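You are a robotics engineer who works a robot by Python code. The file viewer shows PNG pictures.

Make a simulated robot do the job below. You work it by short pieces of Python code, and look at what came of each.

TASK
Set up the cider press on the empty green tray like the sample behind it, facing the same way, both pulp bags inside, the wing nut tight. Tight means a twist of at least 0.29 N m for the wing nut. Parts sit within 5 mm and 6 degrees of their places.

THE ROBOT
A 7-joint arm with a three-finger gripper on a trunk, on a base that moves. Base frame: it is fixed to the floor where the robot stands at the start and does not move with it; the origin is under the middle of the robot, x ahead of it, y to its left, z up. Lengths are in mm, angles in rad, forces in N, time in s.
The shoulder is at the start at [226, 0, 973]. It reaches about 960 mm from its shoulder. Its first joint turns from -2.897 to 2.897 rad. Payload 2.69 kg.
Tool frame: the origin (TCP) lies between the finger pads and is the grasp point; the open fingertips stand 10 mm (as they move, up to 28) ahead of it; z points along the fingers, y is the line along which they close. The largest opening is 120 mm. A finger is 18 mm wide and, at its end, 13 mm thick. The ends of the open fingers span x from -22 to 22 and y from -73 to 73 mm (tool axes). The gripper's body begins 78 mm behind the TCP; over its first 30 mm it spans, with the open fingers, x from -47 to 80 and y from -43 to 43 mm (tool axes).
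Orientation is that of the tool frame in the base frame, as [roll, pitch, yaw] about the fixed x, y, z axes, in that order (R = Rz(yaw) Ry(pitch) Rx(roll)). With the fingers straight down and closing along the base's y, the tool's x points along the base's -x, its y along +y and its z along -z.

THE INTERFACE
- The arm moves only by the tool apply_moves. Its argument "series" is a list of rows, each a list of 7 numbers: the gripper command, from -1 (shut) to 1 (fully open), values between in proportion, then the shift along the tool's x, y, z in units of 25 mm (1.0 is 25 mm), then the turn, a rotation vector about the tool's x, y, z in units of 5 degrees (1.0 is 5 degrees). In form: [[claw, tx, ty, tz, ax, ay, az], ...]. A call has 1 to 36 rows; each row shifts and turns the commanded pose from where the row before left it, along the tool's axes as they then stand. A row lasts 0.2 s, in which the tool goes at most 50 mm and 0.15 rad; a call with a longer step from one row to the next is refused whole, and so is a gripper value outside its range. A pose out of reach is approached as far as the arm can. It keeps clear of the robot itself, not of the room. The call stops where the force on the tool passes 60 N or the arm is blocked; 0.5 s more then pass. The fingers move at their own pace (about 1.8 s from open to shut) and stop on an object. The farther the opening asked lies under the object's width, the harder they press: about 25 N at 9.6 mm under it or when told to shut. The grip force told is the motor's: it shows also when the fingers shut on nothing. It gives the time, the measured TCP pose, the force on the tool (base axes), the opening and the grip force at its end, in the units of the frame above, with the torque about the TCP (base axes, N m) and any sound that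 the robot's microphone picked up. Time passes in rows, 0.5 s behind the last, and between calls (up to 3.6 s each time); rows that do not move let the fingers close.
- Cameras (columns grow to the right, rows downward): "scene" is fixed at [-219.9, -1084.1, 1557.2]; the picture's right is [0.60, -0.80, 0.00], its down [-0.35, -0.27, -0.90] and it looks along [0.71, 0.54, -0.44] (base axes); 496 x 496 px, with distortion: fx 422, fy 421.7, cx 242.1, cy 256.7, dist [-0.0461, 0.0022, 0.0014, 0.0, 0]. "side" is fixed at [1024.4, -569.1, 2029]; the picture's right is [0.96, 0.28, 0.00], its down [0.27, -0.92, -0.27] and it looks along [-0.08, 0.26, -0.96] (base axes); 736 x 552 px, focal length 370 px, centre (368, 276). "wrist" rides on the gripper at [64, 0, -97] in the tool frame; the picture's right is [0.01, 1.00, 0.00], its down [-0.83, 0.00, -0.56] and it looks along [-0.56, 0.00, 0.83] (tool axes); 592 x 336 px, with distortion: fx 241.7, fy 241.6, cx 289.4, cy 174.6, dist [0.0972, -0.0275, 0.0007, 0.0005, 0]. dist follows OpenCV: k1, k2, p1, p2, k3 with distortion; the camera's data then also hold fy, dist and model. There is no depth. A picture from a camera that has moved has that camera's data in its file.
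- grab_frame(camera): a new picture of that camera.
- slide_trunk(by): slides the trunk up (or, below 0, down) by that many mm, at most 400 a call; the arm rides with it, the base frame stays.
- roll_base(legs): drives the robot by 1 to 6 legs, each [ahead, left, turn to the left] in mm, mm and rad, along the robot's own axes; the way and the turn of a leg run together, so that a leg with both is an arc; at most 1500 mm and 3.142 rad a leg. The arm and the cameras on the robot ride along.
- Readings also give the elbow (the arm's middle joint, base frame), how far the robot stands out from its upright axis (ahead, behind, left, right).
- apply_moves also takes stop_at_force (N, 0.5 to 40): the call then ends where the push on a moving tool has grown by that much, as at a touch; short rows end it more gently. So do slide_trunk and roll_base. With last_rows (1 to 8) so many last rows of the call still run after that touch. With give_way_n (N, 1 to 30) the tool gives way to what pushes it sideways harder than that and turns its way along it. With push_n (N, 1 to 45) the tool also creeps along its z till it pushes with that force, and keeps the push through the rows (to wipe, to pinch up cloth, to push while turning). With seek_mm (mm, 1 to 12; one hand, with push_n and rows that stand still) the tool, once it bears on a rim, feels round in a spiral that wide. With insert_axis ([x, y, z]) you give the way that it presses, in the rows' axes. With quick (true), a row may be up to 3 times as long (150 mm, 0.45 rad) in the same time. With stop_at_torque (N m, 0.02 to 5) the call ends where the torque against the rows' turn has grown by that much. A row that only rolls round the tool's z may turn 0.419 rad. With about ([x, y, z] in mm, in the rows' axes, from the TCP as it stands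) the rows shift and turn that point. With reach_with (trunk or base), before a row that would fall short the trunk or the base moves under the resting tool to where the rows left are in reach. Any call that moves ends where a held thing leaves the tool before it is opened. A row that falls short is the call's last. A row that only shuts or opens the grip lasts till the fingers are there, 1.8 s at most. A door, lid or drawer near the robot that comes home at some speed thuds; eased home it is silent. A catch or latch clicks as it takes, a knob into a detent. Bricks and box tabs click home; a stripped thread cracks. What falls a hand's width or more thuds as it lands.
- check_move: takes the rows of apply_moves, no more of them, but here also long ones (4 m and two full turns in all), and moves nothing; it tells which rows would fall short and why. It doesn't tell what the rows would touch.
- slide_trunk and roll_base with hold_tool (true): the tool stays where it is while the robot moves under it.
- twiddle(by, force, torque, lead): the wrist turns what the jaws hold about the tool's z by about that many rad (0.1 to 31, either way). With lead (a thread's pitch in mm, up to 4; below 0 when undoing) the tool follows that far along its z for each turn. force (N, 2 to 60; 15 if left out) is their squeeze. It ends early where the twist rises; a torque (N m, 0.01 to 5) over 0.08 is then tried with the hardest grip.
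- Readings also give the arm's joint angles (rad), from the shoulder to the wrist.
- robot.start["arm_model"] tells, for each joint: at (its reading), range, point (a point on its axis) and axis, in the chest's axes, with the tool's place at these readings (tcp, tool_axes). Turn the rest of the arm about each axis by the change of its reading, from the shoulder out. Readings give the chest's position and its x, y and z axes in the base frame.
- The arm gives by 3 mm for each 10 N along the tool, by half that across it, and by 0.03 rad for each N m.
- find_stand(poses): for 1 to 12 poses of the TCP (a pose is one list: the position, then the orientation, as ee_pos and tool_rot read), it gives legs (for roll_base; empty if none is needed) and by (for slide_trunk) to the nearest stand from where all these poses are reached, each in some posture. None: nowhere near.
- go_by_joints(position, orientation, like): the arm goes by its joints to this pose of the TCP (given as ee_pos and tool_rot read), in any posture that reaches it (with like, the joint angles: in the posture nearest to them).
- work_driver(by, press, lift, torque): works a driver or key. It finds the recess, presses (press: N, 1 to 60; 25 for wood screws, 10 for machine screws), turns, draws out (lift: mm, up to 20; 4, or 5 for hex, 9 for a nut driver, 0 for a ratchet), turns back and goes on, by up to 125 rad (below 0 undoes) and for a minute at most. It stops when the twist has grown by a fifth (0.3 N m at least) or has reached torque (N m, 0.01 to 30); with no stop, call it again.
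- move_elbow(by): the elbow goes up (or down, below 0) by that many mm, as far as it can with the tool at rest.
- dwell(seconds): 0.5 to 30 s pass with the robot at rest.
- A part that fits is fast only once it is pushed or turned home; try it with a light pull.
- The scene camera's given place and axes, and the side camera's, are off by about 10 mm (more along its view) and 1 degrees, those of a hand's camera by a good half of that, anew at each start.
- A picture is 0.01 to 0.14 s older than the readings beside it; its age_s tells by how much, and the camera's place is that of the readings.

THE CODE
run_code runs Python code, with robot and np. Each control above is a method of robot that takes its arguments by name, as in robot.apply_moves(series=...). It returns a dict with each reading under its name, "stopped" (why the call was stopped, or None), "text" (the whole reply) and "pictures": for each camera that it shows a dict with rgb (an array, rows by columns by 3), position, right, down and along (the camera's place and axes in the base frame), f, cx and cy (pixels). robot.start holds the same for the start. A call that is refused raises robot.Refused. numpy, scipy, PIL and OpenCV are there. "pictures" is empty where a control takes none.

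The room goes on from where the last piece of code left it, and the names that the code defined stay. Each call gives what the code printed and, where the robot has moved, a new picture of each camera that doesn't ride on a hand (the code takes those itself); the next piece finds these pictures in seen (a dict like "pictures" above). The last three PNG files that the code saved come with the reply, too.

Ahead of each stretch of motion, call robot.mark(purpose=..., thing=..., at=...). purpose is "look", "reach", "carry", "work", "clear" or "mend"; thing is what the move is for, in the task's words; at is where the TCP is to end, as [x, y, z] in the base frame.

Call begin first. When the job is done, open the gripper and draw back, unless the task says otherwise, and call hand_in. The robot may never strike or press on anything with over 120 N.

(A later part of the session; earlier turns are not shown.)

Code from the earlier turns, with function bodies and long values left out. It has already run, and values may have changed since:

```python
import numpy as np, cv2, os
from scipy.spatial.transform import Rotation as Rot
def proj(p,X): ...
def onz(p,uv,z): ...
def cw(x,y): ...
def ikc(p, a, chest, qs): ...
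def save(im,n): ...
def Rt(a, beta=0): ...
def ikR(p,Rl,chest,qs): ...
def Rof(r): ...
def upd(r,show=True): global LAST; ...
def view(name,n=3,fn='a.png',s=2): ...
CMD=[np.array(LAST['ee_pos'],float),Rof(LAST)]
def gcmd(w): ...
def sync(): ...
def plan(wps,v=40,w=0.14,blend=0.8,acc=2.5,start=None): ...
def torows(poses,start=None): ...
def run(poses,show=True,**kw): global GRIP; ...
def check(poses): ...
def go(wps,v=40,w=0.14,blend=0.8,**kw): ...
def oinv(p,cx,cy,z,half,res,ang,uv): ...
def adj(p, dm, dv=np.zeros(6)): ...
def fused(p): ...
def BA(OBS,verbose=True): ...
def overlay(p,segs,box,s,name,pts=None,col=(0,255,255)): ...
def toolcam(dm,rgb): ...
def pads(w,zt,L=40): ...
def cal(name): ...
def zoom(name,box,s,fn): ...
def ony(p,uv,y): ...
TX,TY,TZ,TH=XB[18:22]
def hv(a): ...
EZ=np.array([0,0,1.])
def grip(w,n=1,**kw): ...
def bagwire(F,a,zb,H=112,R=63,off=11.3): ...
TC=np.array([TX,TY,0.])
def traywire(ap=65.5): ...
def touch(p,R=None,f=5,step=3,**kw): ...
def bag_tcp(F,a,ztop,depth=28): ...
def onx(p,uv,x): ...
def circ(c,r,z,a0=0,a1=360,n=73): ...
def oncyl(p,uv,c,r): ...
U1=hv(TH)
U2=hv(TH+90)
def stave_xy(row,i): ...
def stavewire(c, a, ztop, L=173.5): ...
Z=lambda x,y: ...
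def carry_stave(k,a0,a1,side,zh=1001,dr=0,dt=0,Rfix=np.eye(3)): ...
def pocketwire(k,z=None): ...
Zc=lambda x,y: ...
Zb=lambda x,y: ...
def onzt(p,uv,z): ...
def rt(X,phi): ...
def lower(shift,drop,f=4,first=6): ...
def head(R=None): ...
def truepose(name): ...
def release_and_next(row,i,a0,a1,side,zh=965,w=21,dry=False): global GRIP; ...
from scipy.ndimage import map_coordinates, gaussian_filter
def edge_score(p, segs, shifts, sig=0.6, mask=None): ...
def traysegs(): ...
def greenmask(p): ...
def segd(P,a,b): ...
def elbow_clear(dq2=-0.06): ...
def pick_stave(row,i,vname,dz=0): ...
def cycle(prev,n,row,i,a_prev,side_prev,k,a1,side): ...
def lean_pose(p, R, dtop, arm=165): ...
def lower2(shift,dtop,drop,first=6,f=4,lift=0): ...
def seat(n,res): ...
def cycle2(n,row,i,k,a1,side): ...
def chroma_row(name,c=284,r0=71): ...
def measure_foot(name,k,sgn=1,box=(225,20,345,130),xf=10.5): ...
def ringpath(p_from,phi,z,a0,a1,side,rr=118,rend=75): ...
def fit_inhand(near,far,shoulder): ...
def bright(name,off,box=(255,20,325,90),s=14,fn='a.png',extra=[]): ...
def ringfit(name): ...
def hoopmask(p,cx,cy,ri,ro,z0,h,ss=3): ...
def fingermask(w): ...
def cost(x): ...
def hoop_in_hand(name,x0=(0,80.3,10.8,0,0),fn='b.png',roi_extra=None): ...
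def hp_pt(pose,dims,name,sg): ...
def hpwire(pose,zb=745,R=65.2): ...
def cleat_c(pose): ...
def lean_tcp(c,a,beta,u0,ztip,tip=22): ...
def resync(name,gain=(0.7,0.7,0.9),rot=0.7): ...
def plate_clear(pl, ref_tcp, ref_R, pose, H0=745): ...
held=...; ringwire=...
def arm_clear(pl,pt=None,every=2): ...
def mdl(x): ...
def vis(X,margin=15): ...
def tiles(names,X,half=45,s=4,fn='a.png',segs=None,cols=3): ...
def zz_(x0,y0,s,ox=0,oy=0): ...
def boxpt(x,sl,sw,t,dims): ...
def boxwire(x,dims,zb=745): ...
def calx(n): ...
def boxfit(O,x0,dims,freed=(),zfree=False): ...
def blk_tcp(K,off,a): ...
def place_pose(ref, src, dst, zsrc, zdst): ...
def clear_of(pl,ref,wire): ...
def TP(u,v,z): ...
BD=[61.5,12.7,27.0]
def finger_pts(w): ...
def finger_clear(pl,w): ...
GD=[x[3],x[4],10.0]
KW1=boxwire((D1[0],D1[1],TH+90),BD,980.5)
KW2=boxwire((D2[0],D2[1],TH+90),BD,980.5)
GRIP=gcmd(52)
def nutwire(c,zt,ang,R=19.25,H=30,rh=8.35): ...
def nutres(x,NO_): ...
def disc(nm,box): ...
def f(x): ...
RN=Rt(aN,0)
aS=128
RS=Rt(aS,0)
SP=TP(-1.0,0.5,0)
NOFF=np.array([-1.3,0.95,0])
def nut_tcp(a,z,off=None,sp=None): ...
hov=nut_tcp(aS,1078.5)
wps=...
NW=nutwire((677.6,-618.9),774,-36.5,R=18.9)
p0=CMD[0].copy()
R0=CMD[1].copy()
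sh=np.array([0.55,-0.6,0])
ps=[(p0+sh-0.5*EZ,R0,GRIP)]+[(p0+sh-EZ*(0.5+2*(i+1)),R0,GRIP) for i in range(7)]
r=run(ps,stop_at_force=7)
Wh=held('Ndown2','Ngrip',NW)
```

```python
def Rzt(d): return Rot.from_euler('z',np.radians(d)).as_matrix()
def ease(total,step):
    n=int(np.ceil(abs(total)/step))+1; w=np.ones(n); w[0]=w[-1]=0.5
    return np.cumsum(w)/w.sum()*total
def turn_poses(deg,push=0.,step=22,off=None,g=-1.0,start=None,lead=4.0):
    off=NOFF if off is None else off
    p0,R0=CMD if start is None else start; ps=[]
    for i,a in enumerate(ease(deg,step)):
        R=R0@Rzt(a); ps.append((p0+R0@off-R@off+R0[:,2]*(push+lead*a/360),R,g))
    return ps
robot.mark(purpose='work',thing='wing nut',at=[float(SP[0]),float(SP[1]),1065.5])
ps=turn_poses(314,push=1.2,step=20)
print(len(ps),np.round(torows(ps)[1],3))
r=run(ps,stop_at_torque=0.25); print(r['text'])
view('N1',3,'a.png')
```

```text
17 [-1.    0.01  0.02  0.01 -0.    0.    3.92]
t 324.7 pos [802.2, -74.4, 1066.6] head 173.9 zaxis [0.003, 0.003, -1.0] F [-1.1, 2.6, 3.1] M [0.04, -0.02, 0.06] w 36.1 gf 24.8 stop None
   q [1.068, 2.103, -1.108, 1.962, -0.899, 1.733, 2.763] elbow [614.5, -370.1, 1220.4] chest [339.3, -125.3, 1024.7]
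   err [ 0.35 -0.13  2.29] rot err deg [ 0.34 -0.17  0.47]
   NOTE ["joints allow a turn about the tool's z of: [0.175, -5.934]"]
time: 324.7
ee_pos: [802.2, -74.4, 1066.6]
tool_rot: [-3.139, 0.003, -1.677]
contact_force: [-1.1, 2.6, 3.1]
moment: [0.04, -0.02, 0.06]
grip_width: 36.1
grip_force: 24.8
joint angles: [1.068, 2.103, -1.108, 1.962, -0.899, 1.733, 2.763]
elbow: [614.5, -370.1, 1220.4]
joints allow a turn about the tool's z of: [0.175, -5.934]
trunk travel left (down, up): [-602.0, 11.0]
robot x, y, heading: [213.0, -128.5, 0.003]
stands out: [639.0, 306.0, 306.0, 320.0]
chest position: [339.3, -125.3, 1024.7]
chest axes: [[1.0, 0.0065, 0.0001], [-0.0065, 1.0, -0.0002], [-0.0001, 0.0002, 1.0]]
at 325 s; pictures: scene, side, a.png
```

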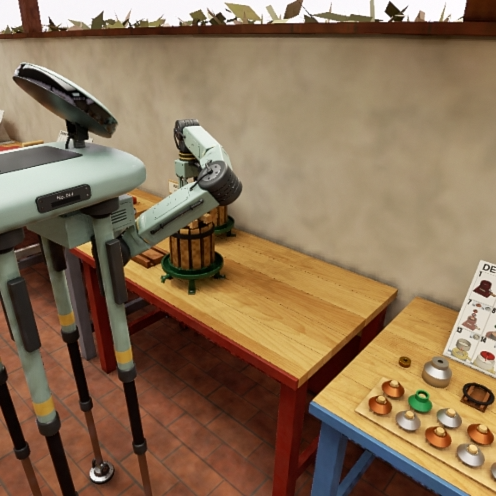

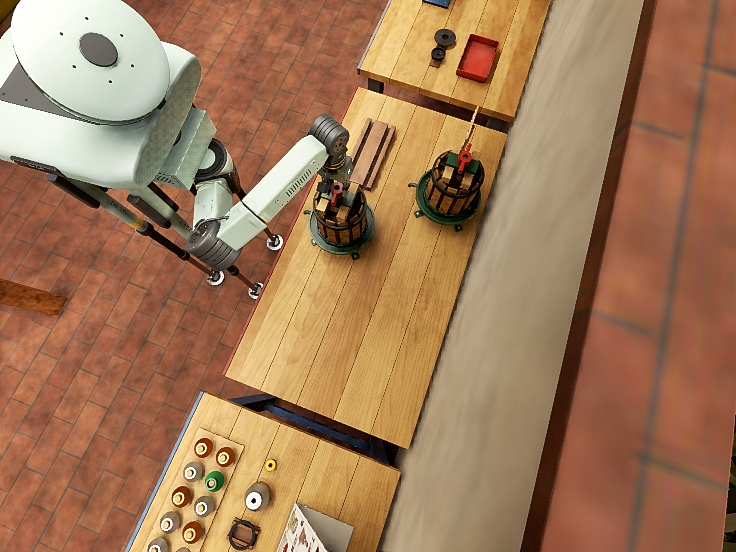

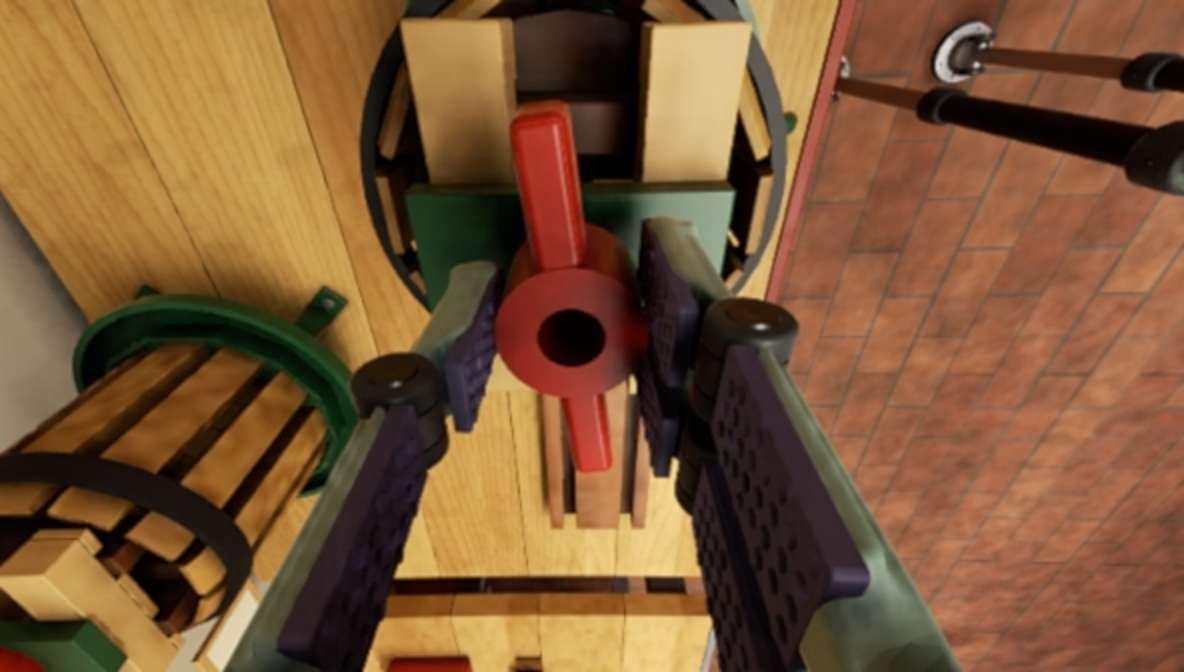

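```python
tp,tR=truepose('N1'); print(tp)
p=cal('N1')
for z in (1018,1019.5,1021):
    a=onz(p,cw(407,193),z); b=onz(p,cw(735,191),z); print(z,np.linalg.norm(a-b),rt(a,TH),rt(b,TH))
for z in (1007,1008.5,1010):
    a=onz(p,cw(402,20),z); b=onz(p,cw(502,22),z); c=onz(p,cw(653,24),z); d=onz(p,cw(751,22),z); print(z,[np.round(rt(x,TH)[:2],1) for x in(a,b,c,d)])
def regrip_poses(back,lift,down,open_w=47,step=22):
    # open, rise over the wings while turning back, sink, shut
    p0,R0=CMD; axis=p0+R0@NOFF; ps=[(p0,R0,gcmd(open_w))]
    angs=np.r_[0,4,12+ease(back-24,step),back-4,back]
    angs=np.r_[0,3,12,12+(back-24)*np.arange(1,int(np.ceil((back-24)/step))+1)/np.ceil((back-24)/step),back-3,back,back]
    hs=np.full(len(angs),float(lift)); hs[0]=lift*0.35; hs[1]=lift*0.85; hs[-3]=lift-0.25*down; hs[-2]=lift-0.8*down; hs[-1]=lift-down
    for a,h in zip(angs,hs):
        R=R0@Rzt(-a); ps.append((axis-R@NOFF+EZ*h,R,gcmd(open_w)))
    ps.append((ps[-1][0],ps[-1][1],-1.0))
    return ps
ps=regrip_poses(187,27,18)
for x in torows(ps): print(np.round(x,2))
print(check(ps))
```

```text
[ 801.81  -74.06 1066.47]
1018 96.51789613695237 [  48.12  -20.48 1018.  ] [ -48.39  -20.39 1018.  ]
1019.5 95.52593516203375 [  47.59  -20.92 1019.5 ] [ -47.93  -20.83 1019.5 ]
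1021 94.533974187115 [  47.06  -21.37 1021.  ] [ -47.47  -21.28 1021.  ]
1007 [array([ 43.3, -61.1]), array([ 17.3, -60.9]), array([-22.3, -60.1]), array([-47.7, -59.9])]
1008.5 [array([ 42.8, -61.1]), array([ 17.1, -60.9]), array([-22.1, -60.1]), array([-47.3, -59.9])]
1010 [array([ 42.4, -61.1]), array([ 16.9, -60.9]), array([-21.9, -60.2]), array([-46.9, -59.9])]
[-0.22  0.    0.    0.    0.    0.    0.  ]
[-0.22  0.   -0.   -0.38  0.    0.    0.  ]
[-0.22 -0.   -0.   -0.54  0.   -0.   -0.6 ]
[-0.22 -0.01 -0.01 -0.16  0.    0.   -1.8 ]
[-0.22 -0.02 -0.02  0.    0.    0.   -4.08]
[-0.22 -0.02 -0.02 -0.    0.   -0.   -4.07]
[-0.22 -0.02 -0.02  0.   -0.    0.   -4.08]
[-0.22 -0.02 -0.02 -0.   -0.    0.   -4.08]
[-0.22 -0.02 -0.02  0.    0.    0.   -4.08]
[-0.22 -0.02 -0.02 -0.   -0.    0.   -4.08]
[-0.22 -0.02 -0.02  0.   -0.   -0.   -4.08]
[-0.22 -0.02 -0.02  0.    0.   -0.   -4.08]
[-0.22 -0.01 -0.01  0.18 -0.    0.   -1.8 ]
[-0.22 -0.   -0.    0.4  -0.   -0.   -0.6 ]
[-0.22  0.    0.    0.14  0.    0.    0.  ]
[-1.  0.  0.  0.  0.  0.  0.]
every row is in reach
at 325 s; pictures: scene, side
```

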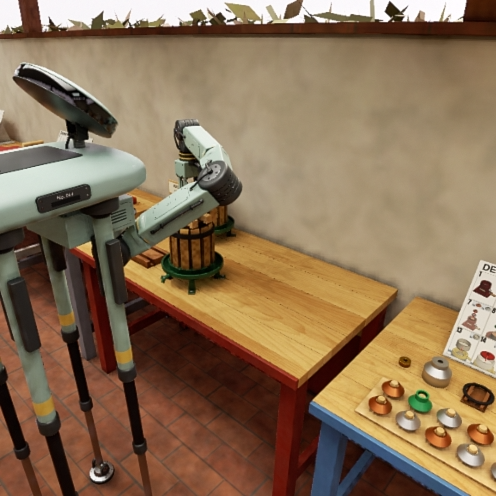

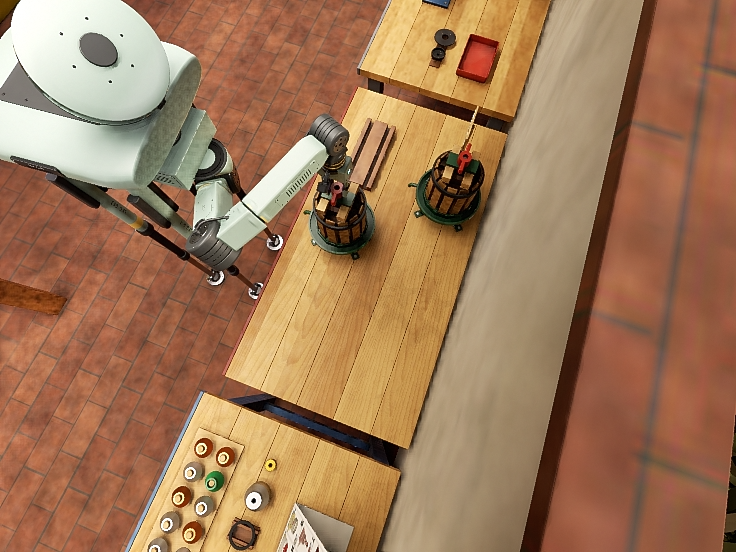

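```python
r=run(regrip_poses(187,28,20))
view('N2a',3,'b.png')
r=run(turn_poses(160,push=0.0),stop_at_torque=0.15)
view('N2',3,'a.png')
```

```text
Traceback (most recent call last):
  File "code138", line 1, in <module>
    r=run(regrip_poses(187,28,20))
  File "code10", line 43, in run
    r=robot.apply_moves(series=torows(ch),**kw); upd(r,show)
Refused: row 4 steps farther than a row can; nothing moved
at 325 s; pictures: scene, side
```

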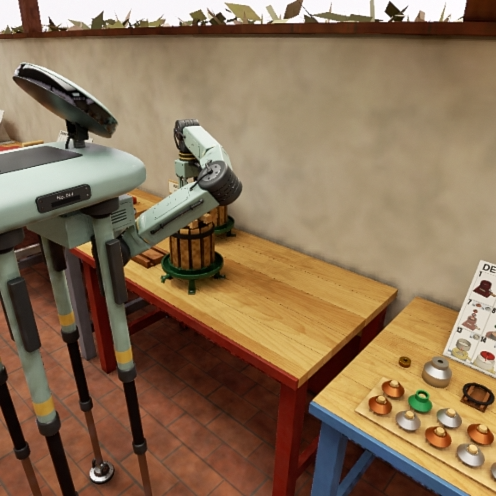

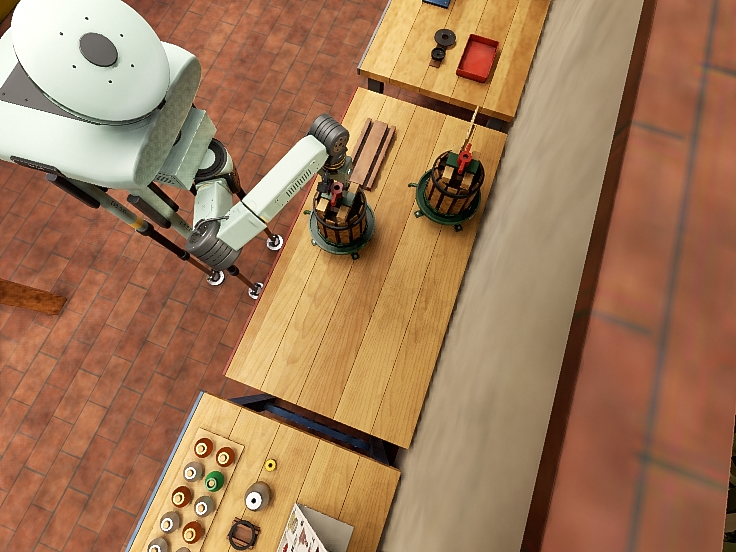

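```python
def regrip_poses(back,lift,down,open_w=47,step=23):
    p0,R0=CMD; axis=p0+R0@NOFF; ps=[(p0,R0,gcmd(open_w))]
    n=int(np.ceil((back-22)/step))
    angs=np.r_[0,3,11,11+(back-22)*np.arange(1,n+1)/n,back-3,back,back]
    hs=np.full(len(angs),float(lift)); hs[0]=lift*0.35; hs[1]=lift*0.85; hs[-3]=lift-0.25*down; hs[-2]=lift-0.8*down; hs[-1]=lift-down
    for a,h in zip(angs,hs):
        R=R0@Rzt(-a); ps.append((axis-R@NOFF+EZ*h,R,gcmd(open_w)))
    ps.append((ps[-1][0],ps[-1][1],-1.0))
    return ps
r=run(regrip_poses(187,28,20))
view('N2a',3,'b.png')
```

```text
t 329.9 pos [801.8, -72.1, 1073.5] head 0.8 zaxis [-0.001, -0.003, -1.0] F [-0.6, 0.2, -0.3] M [-0.02, -0.02, -0.01] w 36.8 gf 24.5 stop None
   q [0.941, 1.923, -1.002, 1.95, -1.002, 1.92, -0.363] elbow [660.5, -371.9, 1166.6] chest [339.4, -125.5, 1025.3]
   err [ 1.71 -0.52  1.2 ] rot err deg [0.02 0.03 0.37]
   NOTE ["joints allow a turn about the tool's z of: [3.491, -2.618]"]
at 330 s; pictures: scene, side, b.png
```

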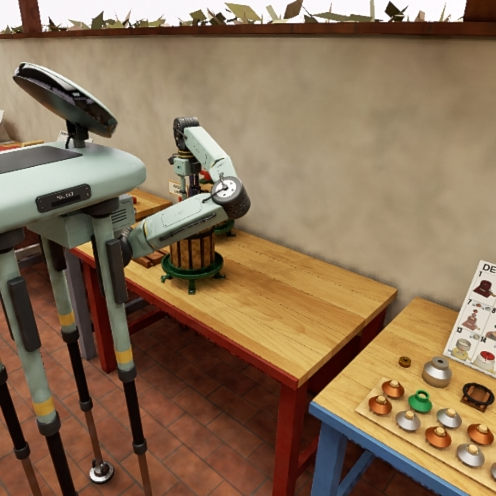

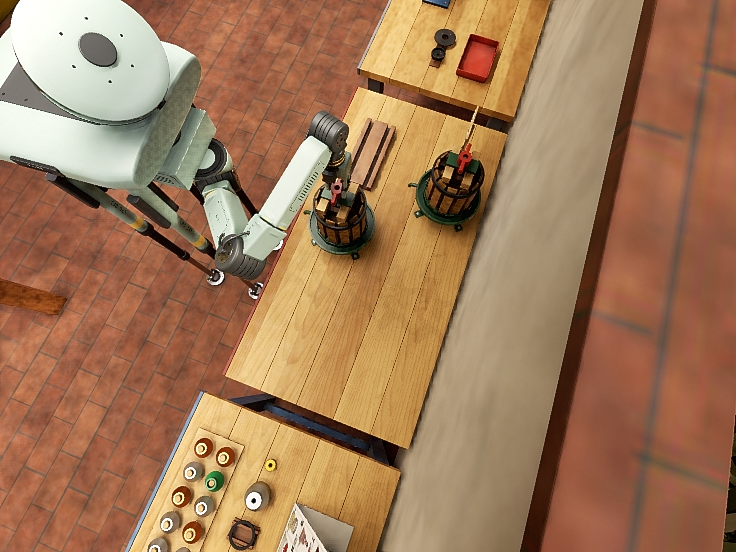

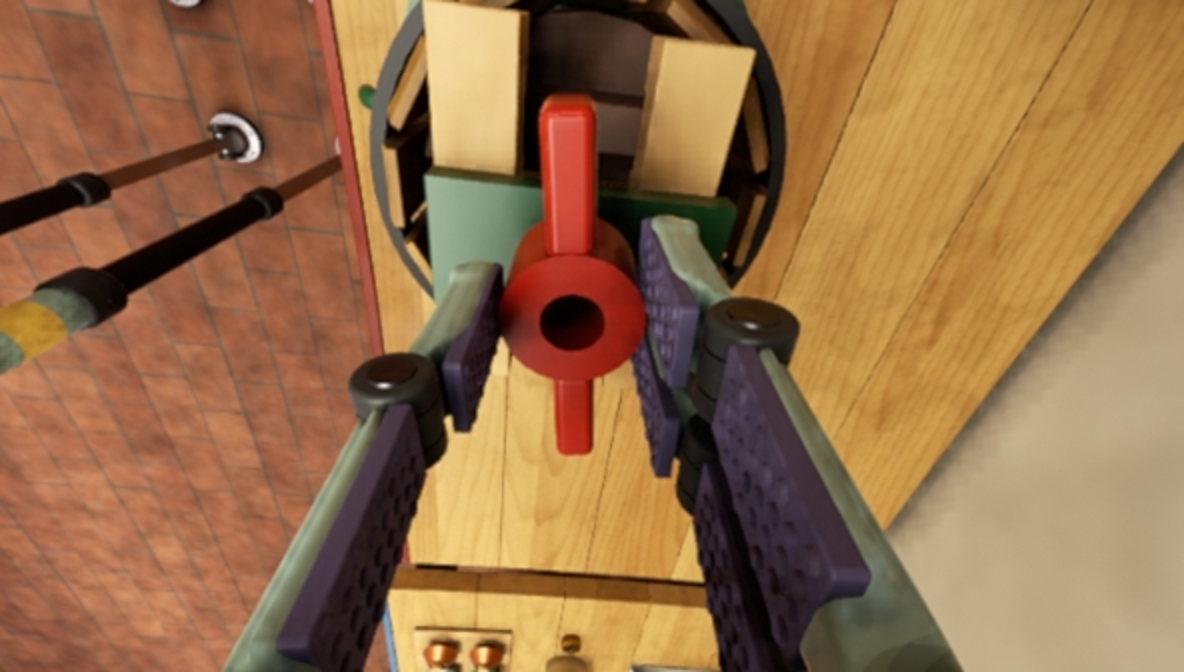

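```python
robot.mark(purpose='work',thing='wing nut',at=[float(SP[0]),float(SP[1]),1063.5])
def brief(r,tag): print(tag,r['time'],r['ee_pos'],'head %.0f'%np.degrees(np.arctan2(Rof(r)[1,1],Rof(r)[0,1])),'F',r['contact_force'],'M',r['moment'],'w',r['grip_width'],r['stopped'],[l for l in r['text'].split('\n') if 'sound' in l or 'heard' in l])
def bad(r): return r['stopped'] or np.linalg.norm(r['contact_force'])>18
TURNED=314
r=run(turn_poses(160),show=False,stop_at_torque=0.15); brief(r,'turn'); TURNED+=160
for k in range(4):
    if bad(r): break
    r=run(regrip_poses(180,20,20),show=False); brief(r,'grip')
    if bad(r) or not 35<r['grip_width']<39: break
    r=run(turn_poses(180),show=False,stop_at_torque=0.15); brief(r,'turn'); TURNED+=180
view('N3',3,'a.png'); print(TURNED,CMD[0],truepose('N3')[0])
```

```text
NOTE ["joints allow a turn about the tool's z of: [0.698, -5.411]"]
turn 332.1 [802.7, -73.6, 1071.7] head -159 F [2.2, 1.9, 0.1] M [-0.02, -0.02, 0.06] w 36.5 None []
   NOTE ["joints allow a turn about the tool's z of: [3.84, -2.269]"]
grip 336.4 [799.6, -71.7, 1070.1] head 21 F [3.6, 0.9, 0.5] M [0.0, -0.06, 0.05] w 36.5 None []
   NOTE ["joints allow a turn about the tool's z of: [0.698, -5.411]"]
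turn 338.8 [803.3, -73.2, 1068.5] head -159 F [3.3, 1.1, 2.1] M [-0.01, -0.03, 0.01] w 36.5 None []
   NOTE ["joints allow a turn about the tool's z of: [3.84, -2.269]"]
grip 342.9 [800.6, -70.3, 1070.1] head 21 F [3.6, 1.3, 0.7] M [-0.01, -0.06, 0.02] w 36.7 None []
   NOTE ["joints allow a turn about the tool's z of: [0.698, -5.411]"]
turn 345.3 [803.0, -74.0, 1068.3] head -159 F [2.1, 0.9, 2.7] M [0.03, 0.06, 0.05] w 36.6 None []
   NOTE ["joints allow a turn about the tool's z of: [3.84, -2.269]"]
grip 349.8 [799.2, -71.2, 1066.9] head 21 F [5.6, 3.0, 1.1] M [0.1, -0.12, 0.02] w 36.6 None []
   NOTE ["joints allow a turn about the tool's z of: [0.698, -5.411]"]
turn 352.2 [803.1, -74.1, 1065.1] head -159 F [3.1, 1.4, 0.2] M [-0.01, -0.01, 0.05] w 36.0 None []
   NOTE ["joints allow a turn about the tool's z of: [3.84, -2.269]"]
grip 356.3 [800.8, -72.8, 1065.5] head 21 F [5.0, 3.3, 0.7] M [0.03, -0.04, 0.04] w 36.0 None []
   NOTE ["joints allow a turn about the tool's z of: [0.698, -5.411]"]
turn 358.7 [803.9, -73.6, 1063.1] head -159 F [4.2, 0.4, -0.1] M [0.0, -0.03, 0.07] w 36.0 None []
1194 [ 802.4   -73.79 1062.53] [ 803.46  -73.93 1063.34]
at 359 s; pictures: scene, side, a.png
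```

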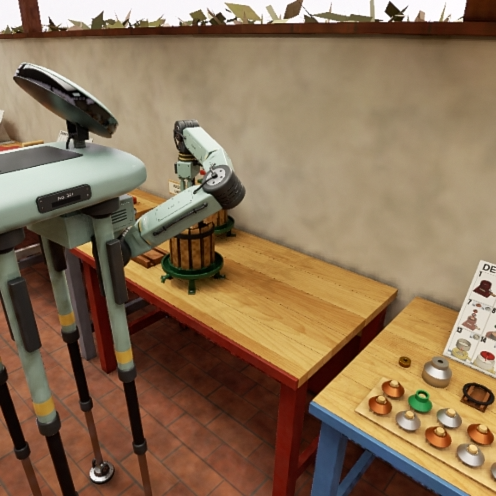

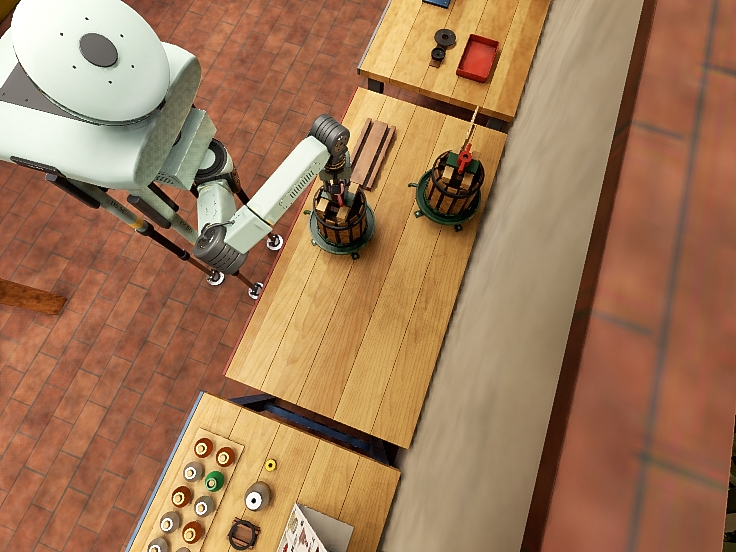

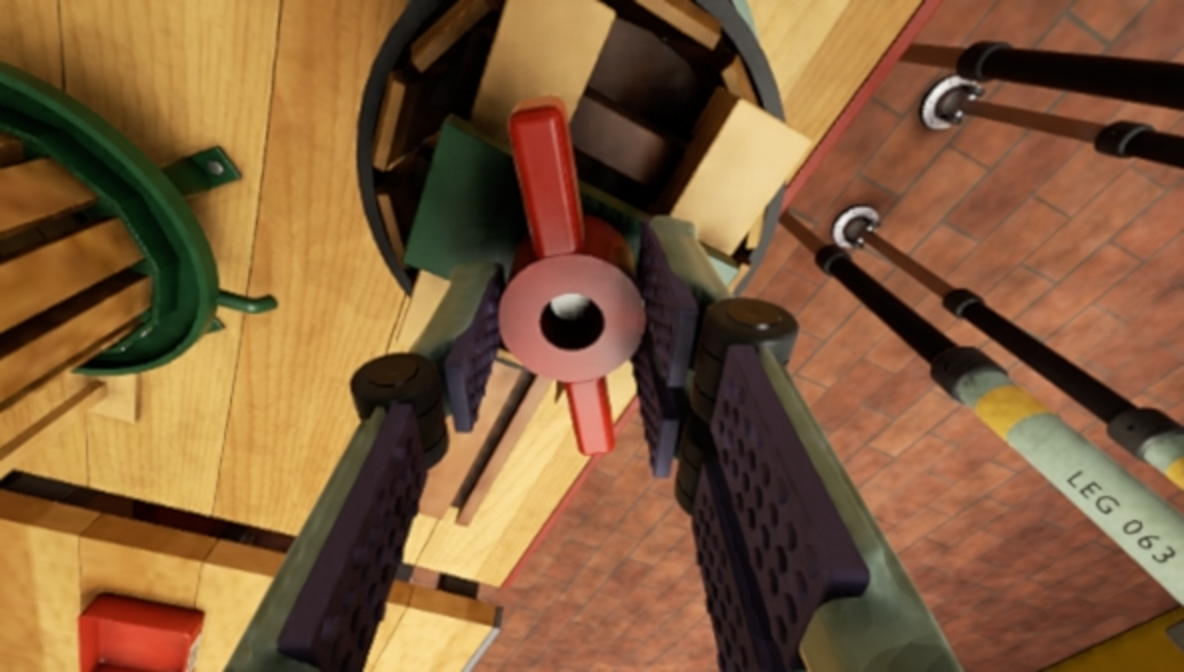

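```python
def regrip2(back,sh=np.zeros(3)):
    ps=regrip_poses(back,20,20); n=len(ps)
    return [(p+sh*min(1,i/6),R,g) for i,(p,R,g) in enumerate(ps)]
r=run(regrip2(188,np.array([0.55,0.25,0])),show=False); brief(r,'grip')
r=run(turn_poses(180),show=False,stop_at_torque=0.12); brief(r,'turn'); TURNED+=180
if not bad(r):
    r=run(regrip2(181),show=False); brief(r,'grip')
    if not bad(r):
        r=run(turn_poses(180,step=15),show=False,stop_at_torque=0.12); brief(r,'turn'); TURNED+=180
view('N4',3,'a.png'); print(TURNED,CMD[0],truepose('N4')[0])
```

```text
NOTE ["joints allow a turn about the tool's z of: [4.014, -2.094]"]
grip 363.0 [800.4, -72.0, 1063.5] head 29 F [3.6, 3.4, -0.3] M [0.04, -0.03, 0.04] w 36.3 None []
   NOTE ["joints allow a turn about the tool's z of: [0.873, -5.236]"]
turn 365.4 [803.3, -74.2, 1062.0] head -151 F [4.1, 5.7, -0.1] M [0.07, 0.0, 0.03] w 36.3 None []
   NOTE ["joints allow a turn about the tool's z of: [4.014, -2.094]"]
grip 370.4 [801.1, -72.4, 1063.3] head 30 F [4.6, 3.7, -0.6] M [0.04, -0.09, -0.04] w 36.8 None []
STOPPED: stopped in row 9: the torque grew by the amount asked; the commanded pose is now the measured one
turn 372.4 [802.3, -72.8, 1061.8] head -63 F [3.2, 0.1, 0.4] M [-0.01, -0.04, -0.11] w 35.9 stopped in row 9: the torque grew by the amount asked; the commanded pose is now the measured one []
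1554 [ 802.3  -72.8 1061.8] [ 802.56  -72.56 1061.71]
at 372 s; pictures: scene, side, a.png
```

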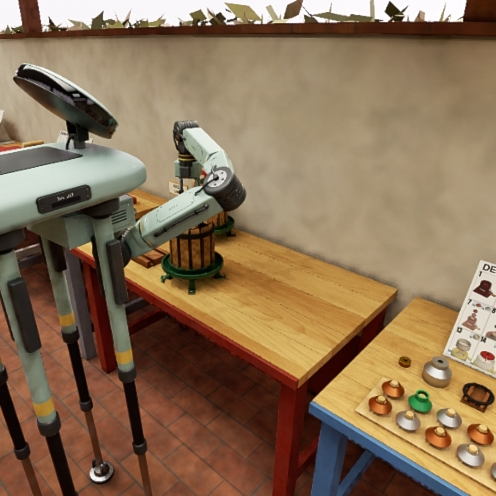

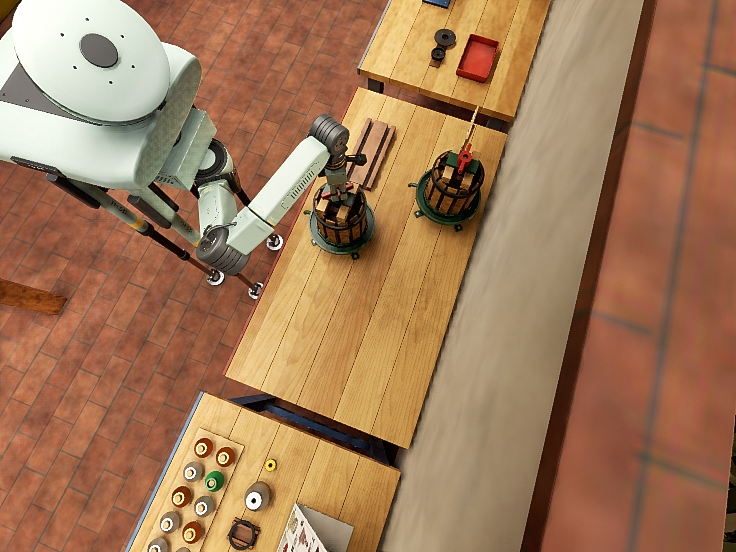

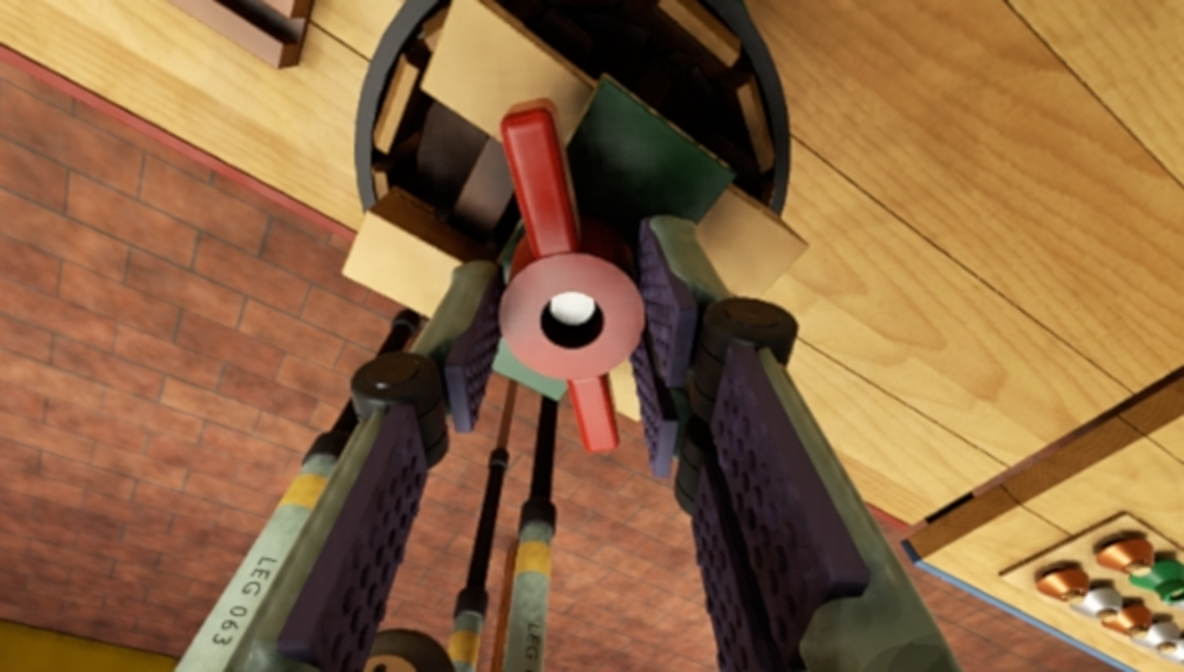

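```python
def wing_angle(nm,zt):
    p=cal(nm); im=p['rgb'].astype(float); m=(im[...,0]>im[...,1]*1.55+15)&(im[...,0]>im[...,2]*1.45+15)&(im[...,0]>70)
    m[:,:235]=False; m[:,335:]=False; m[240:]=False
    ys,xs=np.nonzero(m); X=np.array([onz(p,(x,y),zt) for x,y in zip(xs,ys)]); tp,tR=truepose(nm); c=tp+tR@NOFF; d=X[:,:2]-c[:2]; r=np.linalg.norm(d,axis=1)
    fx=d@tR[:2,0]; A=d[(r>27)&(r<45)&(fx>0)].mean(0); B=d[(r>27)&(r<45)&(fx<0)].mean(0); v=A-B
    w=np.degrees(np.arctan2(v[1],v[0])); t=np.degrees(np.arctan2(tR[1,0],tR[0,0])); return round(w,1),round((w-t+180)%360-180,1)
for nm,zt in(('N2a',1064.5),('N3',1054.7),('N4',1053)): print(nm,wing_angle(nm,zt))
GWp=boxwire((TC[0]-0.3,TC[1],TH),GD,1009.5)
D1=TC+30.1*U1-0.5*U2; D2=TC-34.4*U1+0.6*U2
KW1=boxwire((D1[0],D1[1],TH+90),BD,981.2); KW2=boxwire((D2[0],D2[1],TH+90),BD,981.2)
_=overlay(cal('N4'),GWp[1:2]+KW1[1:2]+KW2[1:2]+nutwire(SP,1053,wing_angle('N4',1053)[0],R=19),(150,0,430,260),4,'b.png')
```

```text
N2a (np.float64(92.2), np.float64(1.4))
N3 (np.float64(-57.7), np.float64(11.8))
N4 (np.float64(34.8), np.float64(7.8))
at 372 s; pictures: b.png
```

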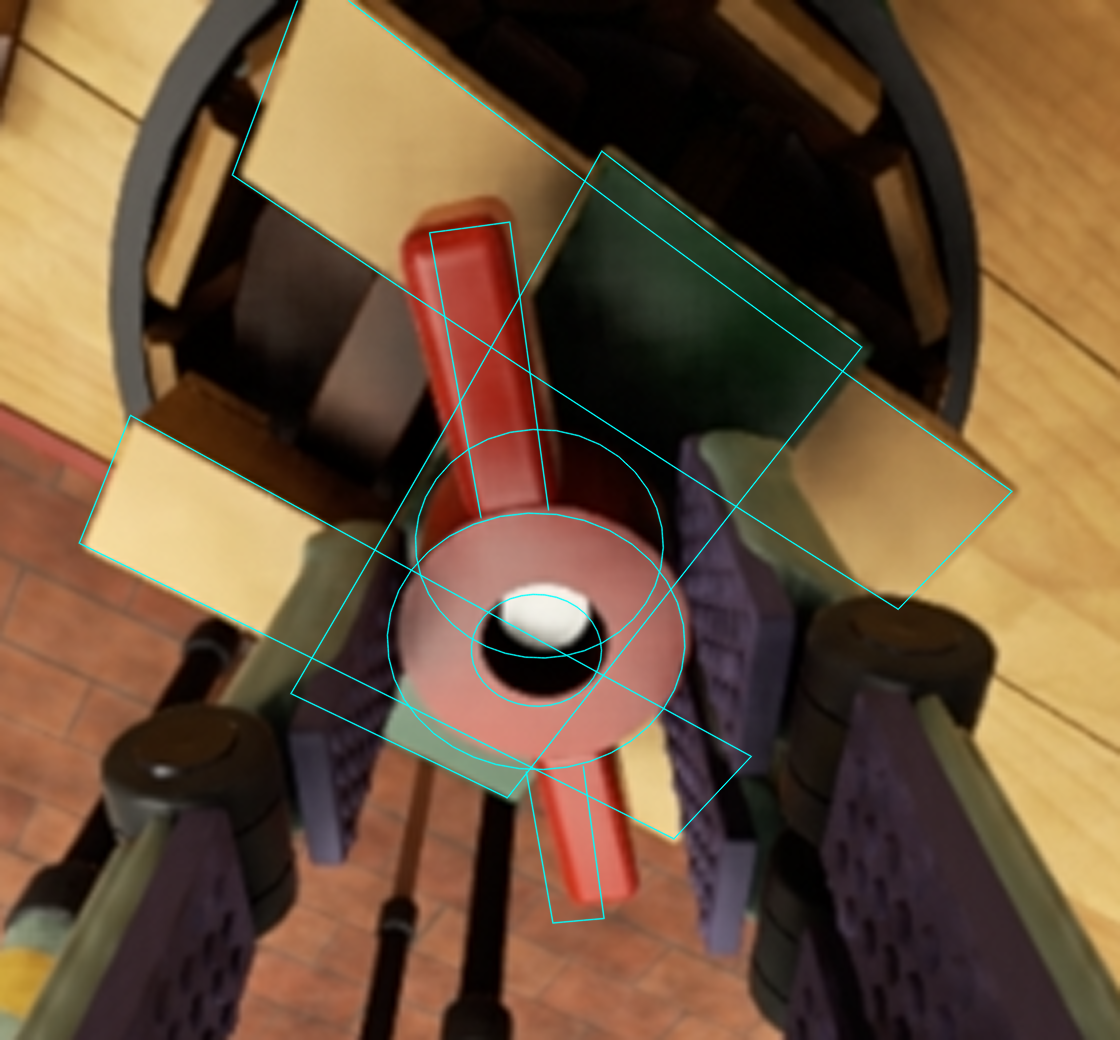

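```python
h0=np.degrees(np.arctan2(CMD[1][1,1],CMD[1][0,1]))
r=run(turn_poses(50,step=1.5),stop_at_torque=0.52); print(r['text']); print(h0)
view('N5',3,'a.png')
```

```text
t 377.4 pos [805.0, -73.0, 1061.9] head -83.4 zaxis [0.012, -0.003, -1.0] F [0.7, -0.2, -0.4] M [-0.04, 0.1, 0.01] w 35.1 gf 25.1 stop stopped in row 16: the torque grew by the amount asked; the commanded pose is now the measured one
   q [1.014, 2.023, -1.075, 1.965, -0.962, 1.798, 1.031] elbow [635.0, -374.2, 1192.8] chest [338.6, -125.5, 1023.0]
STOPPED: stopped in row 16: the torque grew by the amount asked; the commanded pose is now the measured one
time: 377.4
ee_pos: [805.0, -73.0, 1061.9]
tool_rot: [3.137, -0.012, 0.115]
contact_force: [0.7, -0.2, -0.4]
moment: [-0.04, 0.1, 0.01]
grip_width: 35.1
grip_force: 25.1
joint angles: [1.014, 2.023, -1.075, 1.965, -0.962, 1.798, 1.031]
elbow: [635.0, -374.2, 1192.8]
joints allow a turn about the tool's z of: [1.92, -4.014]
trunk travel left (down, up): [-598.0, 15.0]
robot x, y, heading: [212.8, -128.5, 0.003]
stands out: [679.0, 306.0, 306.0, 319.0]
chest position: [338.6, -125.5, 1023.0]
chest axes: [[1.0, 0.0064, -0.0002], [-0.0064, 1.0, 0.0], [0.0002, 0.0, 1.0]]
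stopped in row 16: the torque grew by the amount asked; the commanded pose is now the measured one
-63.015529824917664
at 377 s; pictures: scene, side, a.png
```

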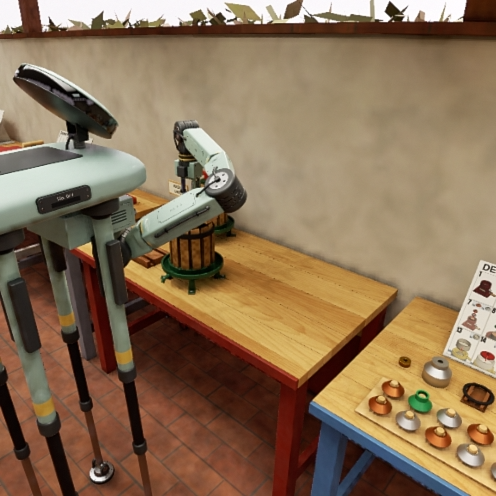

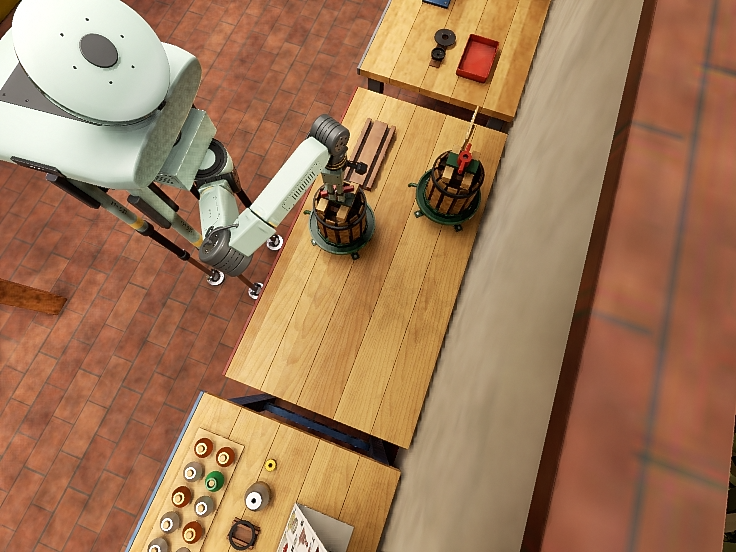

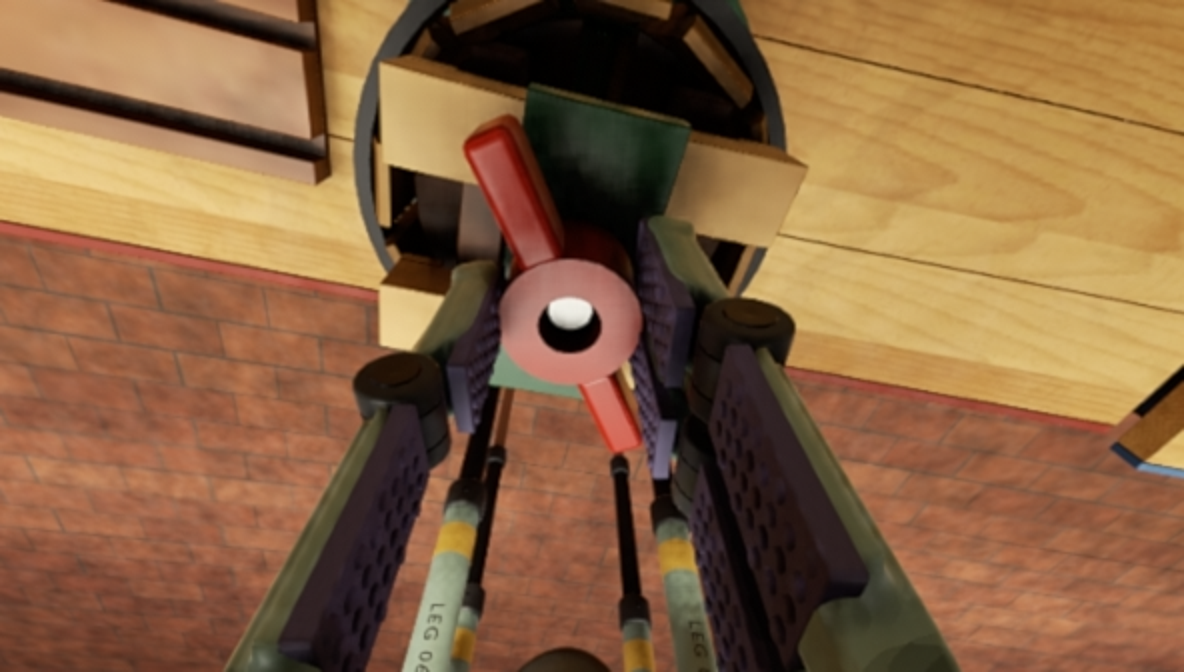

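```python
def wing_by_edges(nm,zt,guess):
    p=cal(nm); tp,tR=truepose(nm)
    im=p['rgb'].astype(float); red=gaussian_filter((im[...,0]-im[...,1])/(im.sum(2)+60),0.6)
    # hub centre from the bore
    best=None; c0=tp+tR@NOFF
    g=gaussian_filter(im.mean(2),0.5)
    out=[]
    for a in np.arange(guess-15,guess+15,0.25):
        sc=0
        for s in (1,-1):
            X=np.array([[HUB[nm][0],HUB[nm][1],zt]])+np.array([s*r_*hv(a)+w_*hv(a+90) for r_ in range(26,46,2) for w_ in(-3.5,-2,0,2,3.5)])
            u=proj(p,X); sc+=np.minimum(map_coordinates(red,[u[:,1],u[:,0]],order=1),0.2).mean()
        out.append((sc,a))
    out=np.array(out); m=out[:,0]>out[:,0].max()-0.01; return out[m,1].mean()
for nm,a,b in(('N4',(527,118),(602,447)),('N5',(487,141),(627,447))):
    p=cal(nm); A=onz(p,cw(*a),1053); B=onz(p,cw(*b),1053); print(nm,np.degrees(np.arctan2(*(A-B)[1::-1])),np.linalg.norm(A-B),(A+B)/2)
_=overlay(cal('N5'),GWp[1:2]+KW1[1:2]+KW2[1:2],(170,20,420,260),4,'b.png')
_=overlay(cal('N4'),[],(170,20,420,260),4,'a.png')
```

```text
N4 38.647085994978255 92.57601634447929 [ 803.65  -73.05 1053.  ]
N5 28.527045863991425 92.77762303331446 [ 802.99  -73.74 1053.  ]
at 377 s; pictures: b.png, a.png
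```

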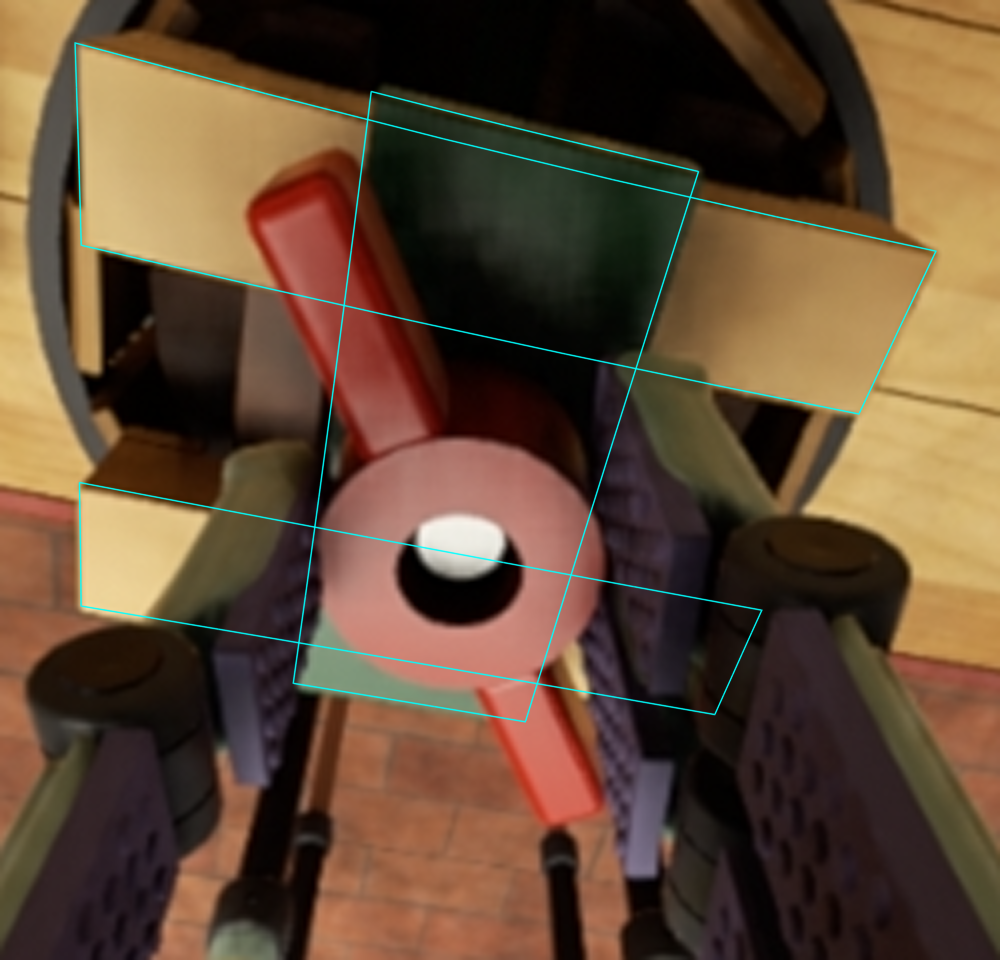

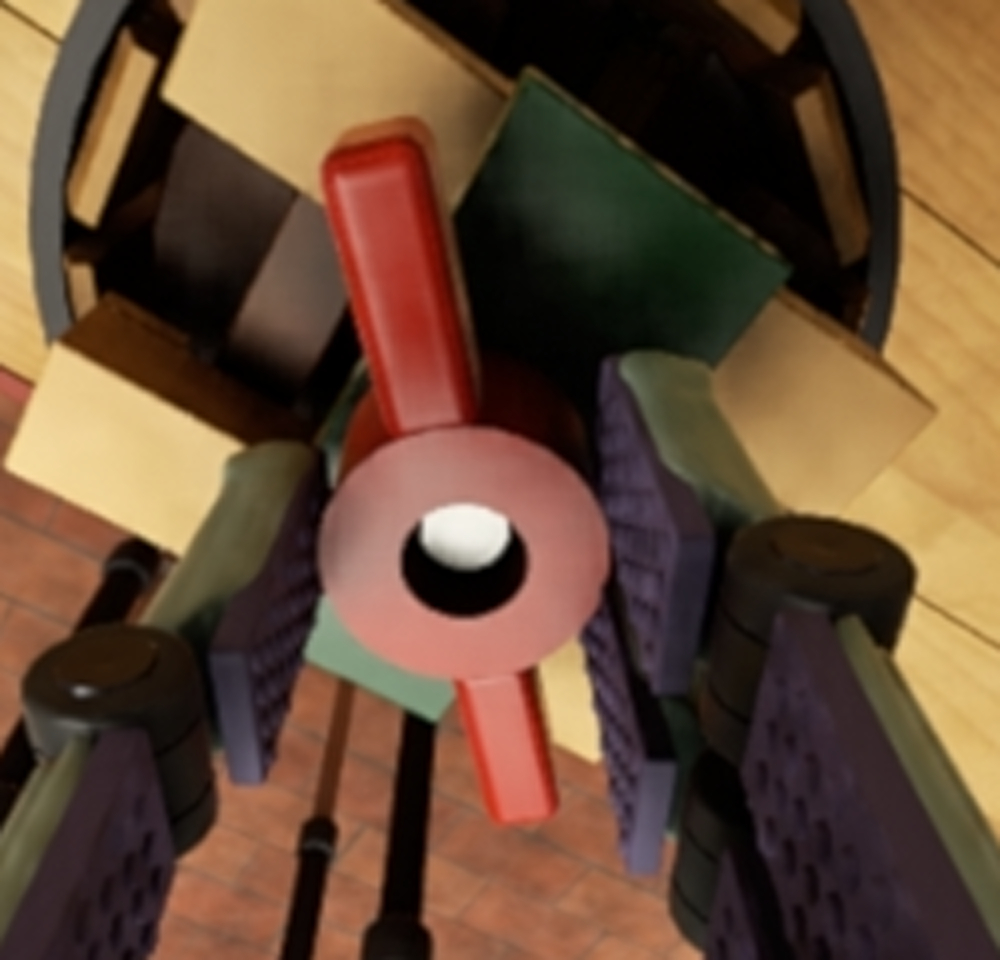

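```python
off2=np.array([-2.8,0.6,0])
ps=turn_poses(9,step=1.5,off=off2); ps+=[ps[-1]]*3
r=run(ps,stop_at_torque=0.7); print(r['text'])
view('N6',3,'a.png')
tp,tR=truepose('N6'); F=np.array(r['contact_force']); M=np.array(r['moment']); rr=-(tR@off2); print('about nut axis',M[2]+np.cross(rr,F)[2])
```

```text
t 380.2 pos [805.0, -73.3, 1062.0] head -91.4 zaxis [0.019, -0.01, -1.0] F [1.4, -2.1, -0.4] M [-0.17, 0.05, 0.53] w 35.9 gf 25.1 stop None
   q [1.004, 2.014, -1.065, 1.963, -0.97, 1.815, 1.182] elbow [636.8, -373.8, 1190.5] chest [337.9, -126.9, 1020.1]
   err [-0.11  0.14  0.2 ] rot err deg [-0.41 -0.36  1.03]
   NOTE ['mean force: [0.9, -2.49, 0.29]', "joints allow a turn about the tool's z of: [1.92, -4.189]"]
time: 380.2
ee_pos: [805.0, -73.3, 1062.0]
tool_rot: [3.132, -0.019, -0.024]
contact_force: [1.4, -2.1, -0.4]
mean force: [0.9, -2.49, 0.29]
moment: [-0.17, 0.05, 0.53]
grip_width: 35.9
grip_force: 25.1
joint angles: [1.004, 2.014, -1.065, 1.963, -0.97, 1.815, 1.182]
elbow: [636.8, -373.8, 1190.5]
joints allow a turn about the tool's z of: [1.92, -4.189]
trunk travel left (down, up): [-598.0, 15.0]
robot x, y, heading: [213.0, -128.6, 0.003]
stands out: [678.0, 306.0, 306.0, 317.0]
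chest position: [337.9, -126.9, 1020.1]
chest axes: [[1.0, 0.0063, -0.0001], [-0.0063, 1.0, 0.0002], [0.0001, -0.0002, 1.0]]
about nut axis -6.12053788026078
at 380 s; pictures: scene, side, a.png
```

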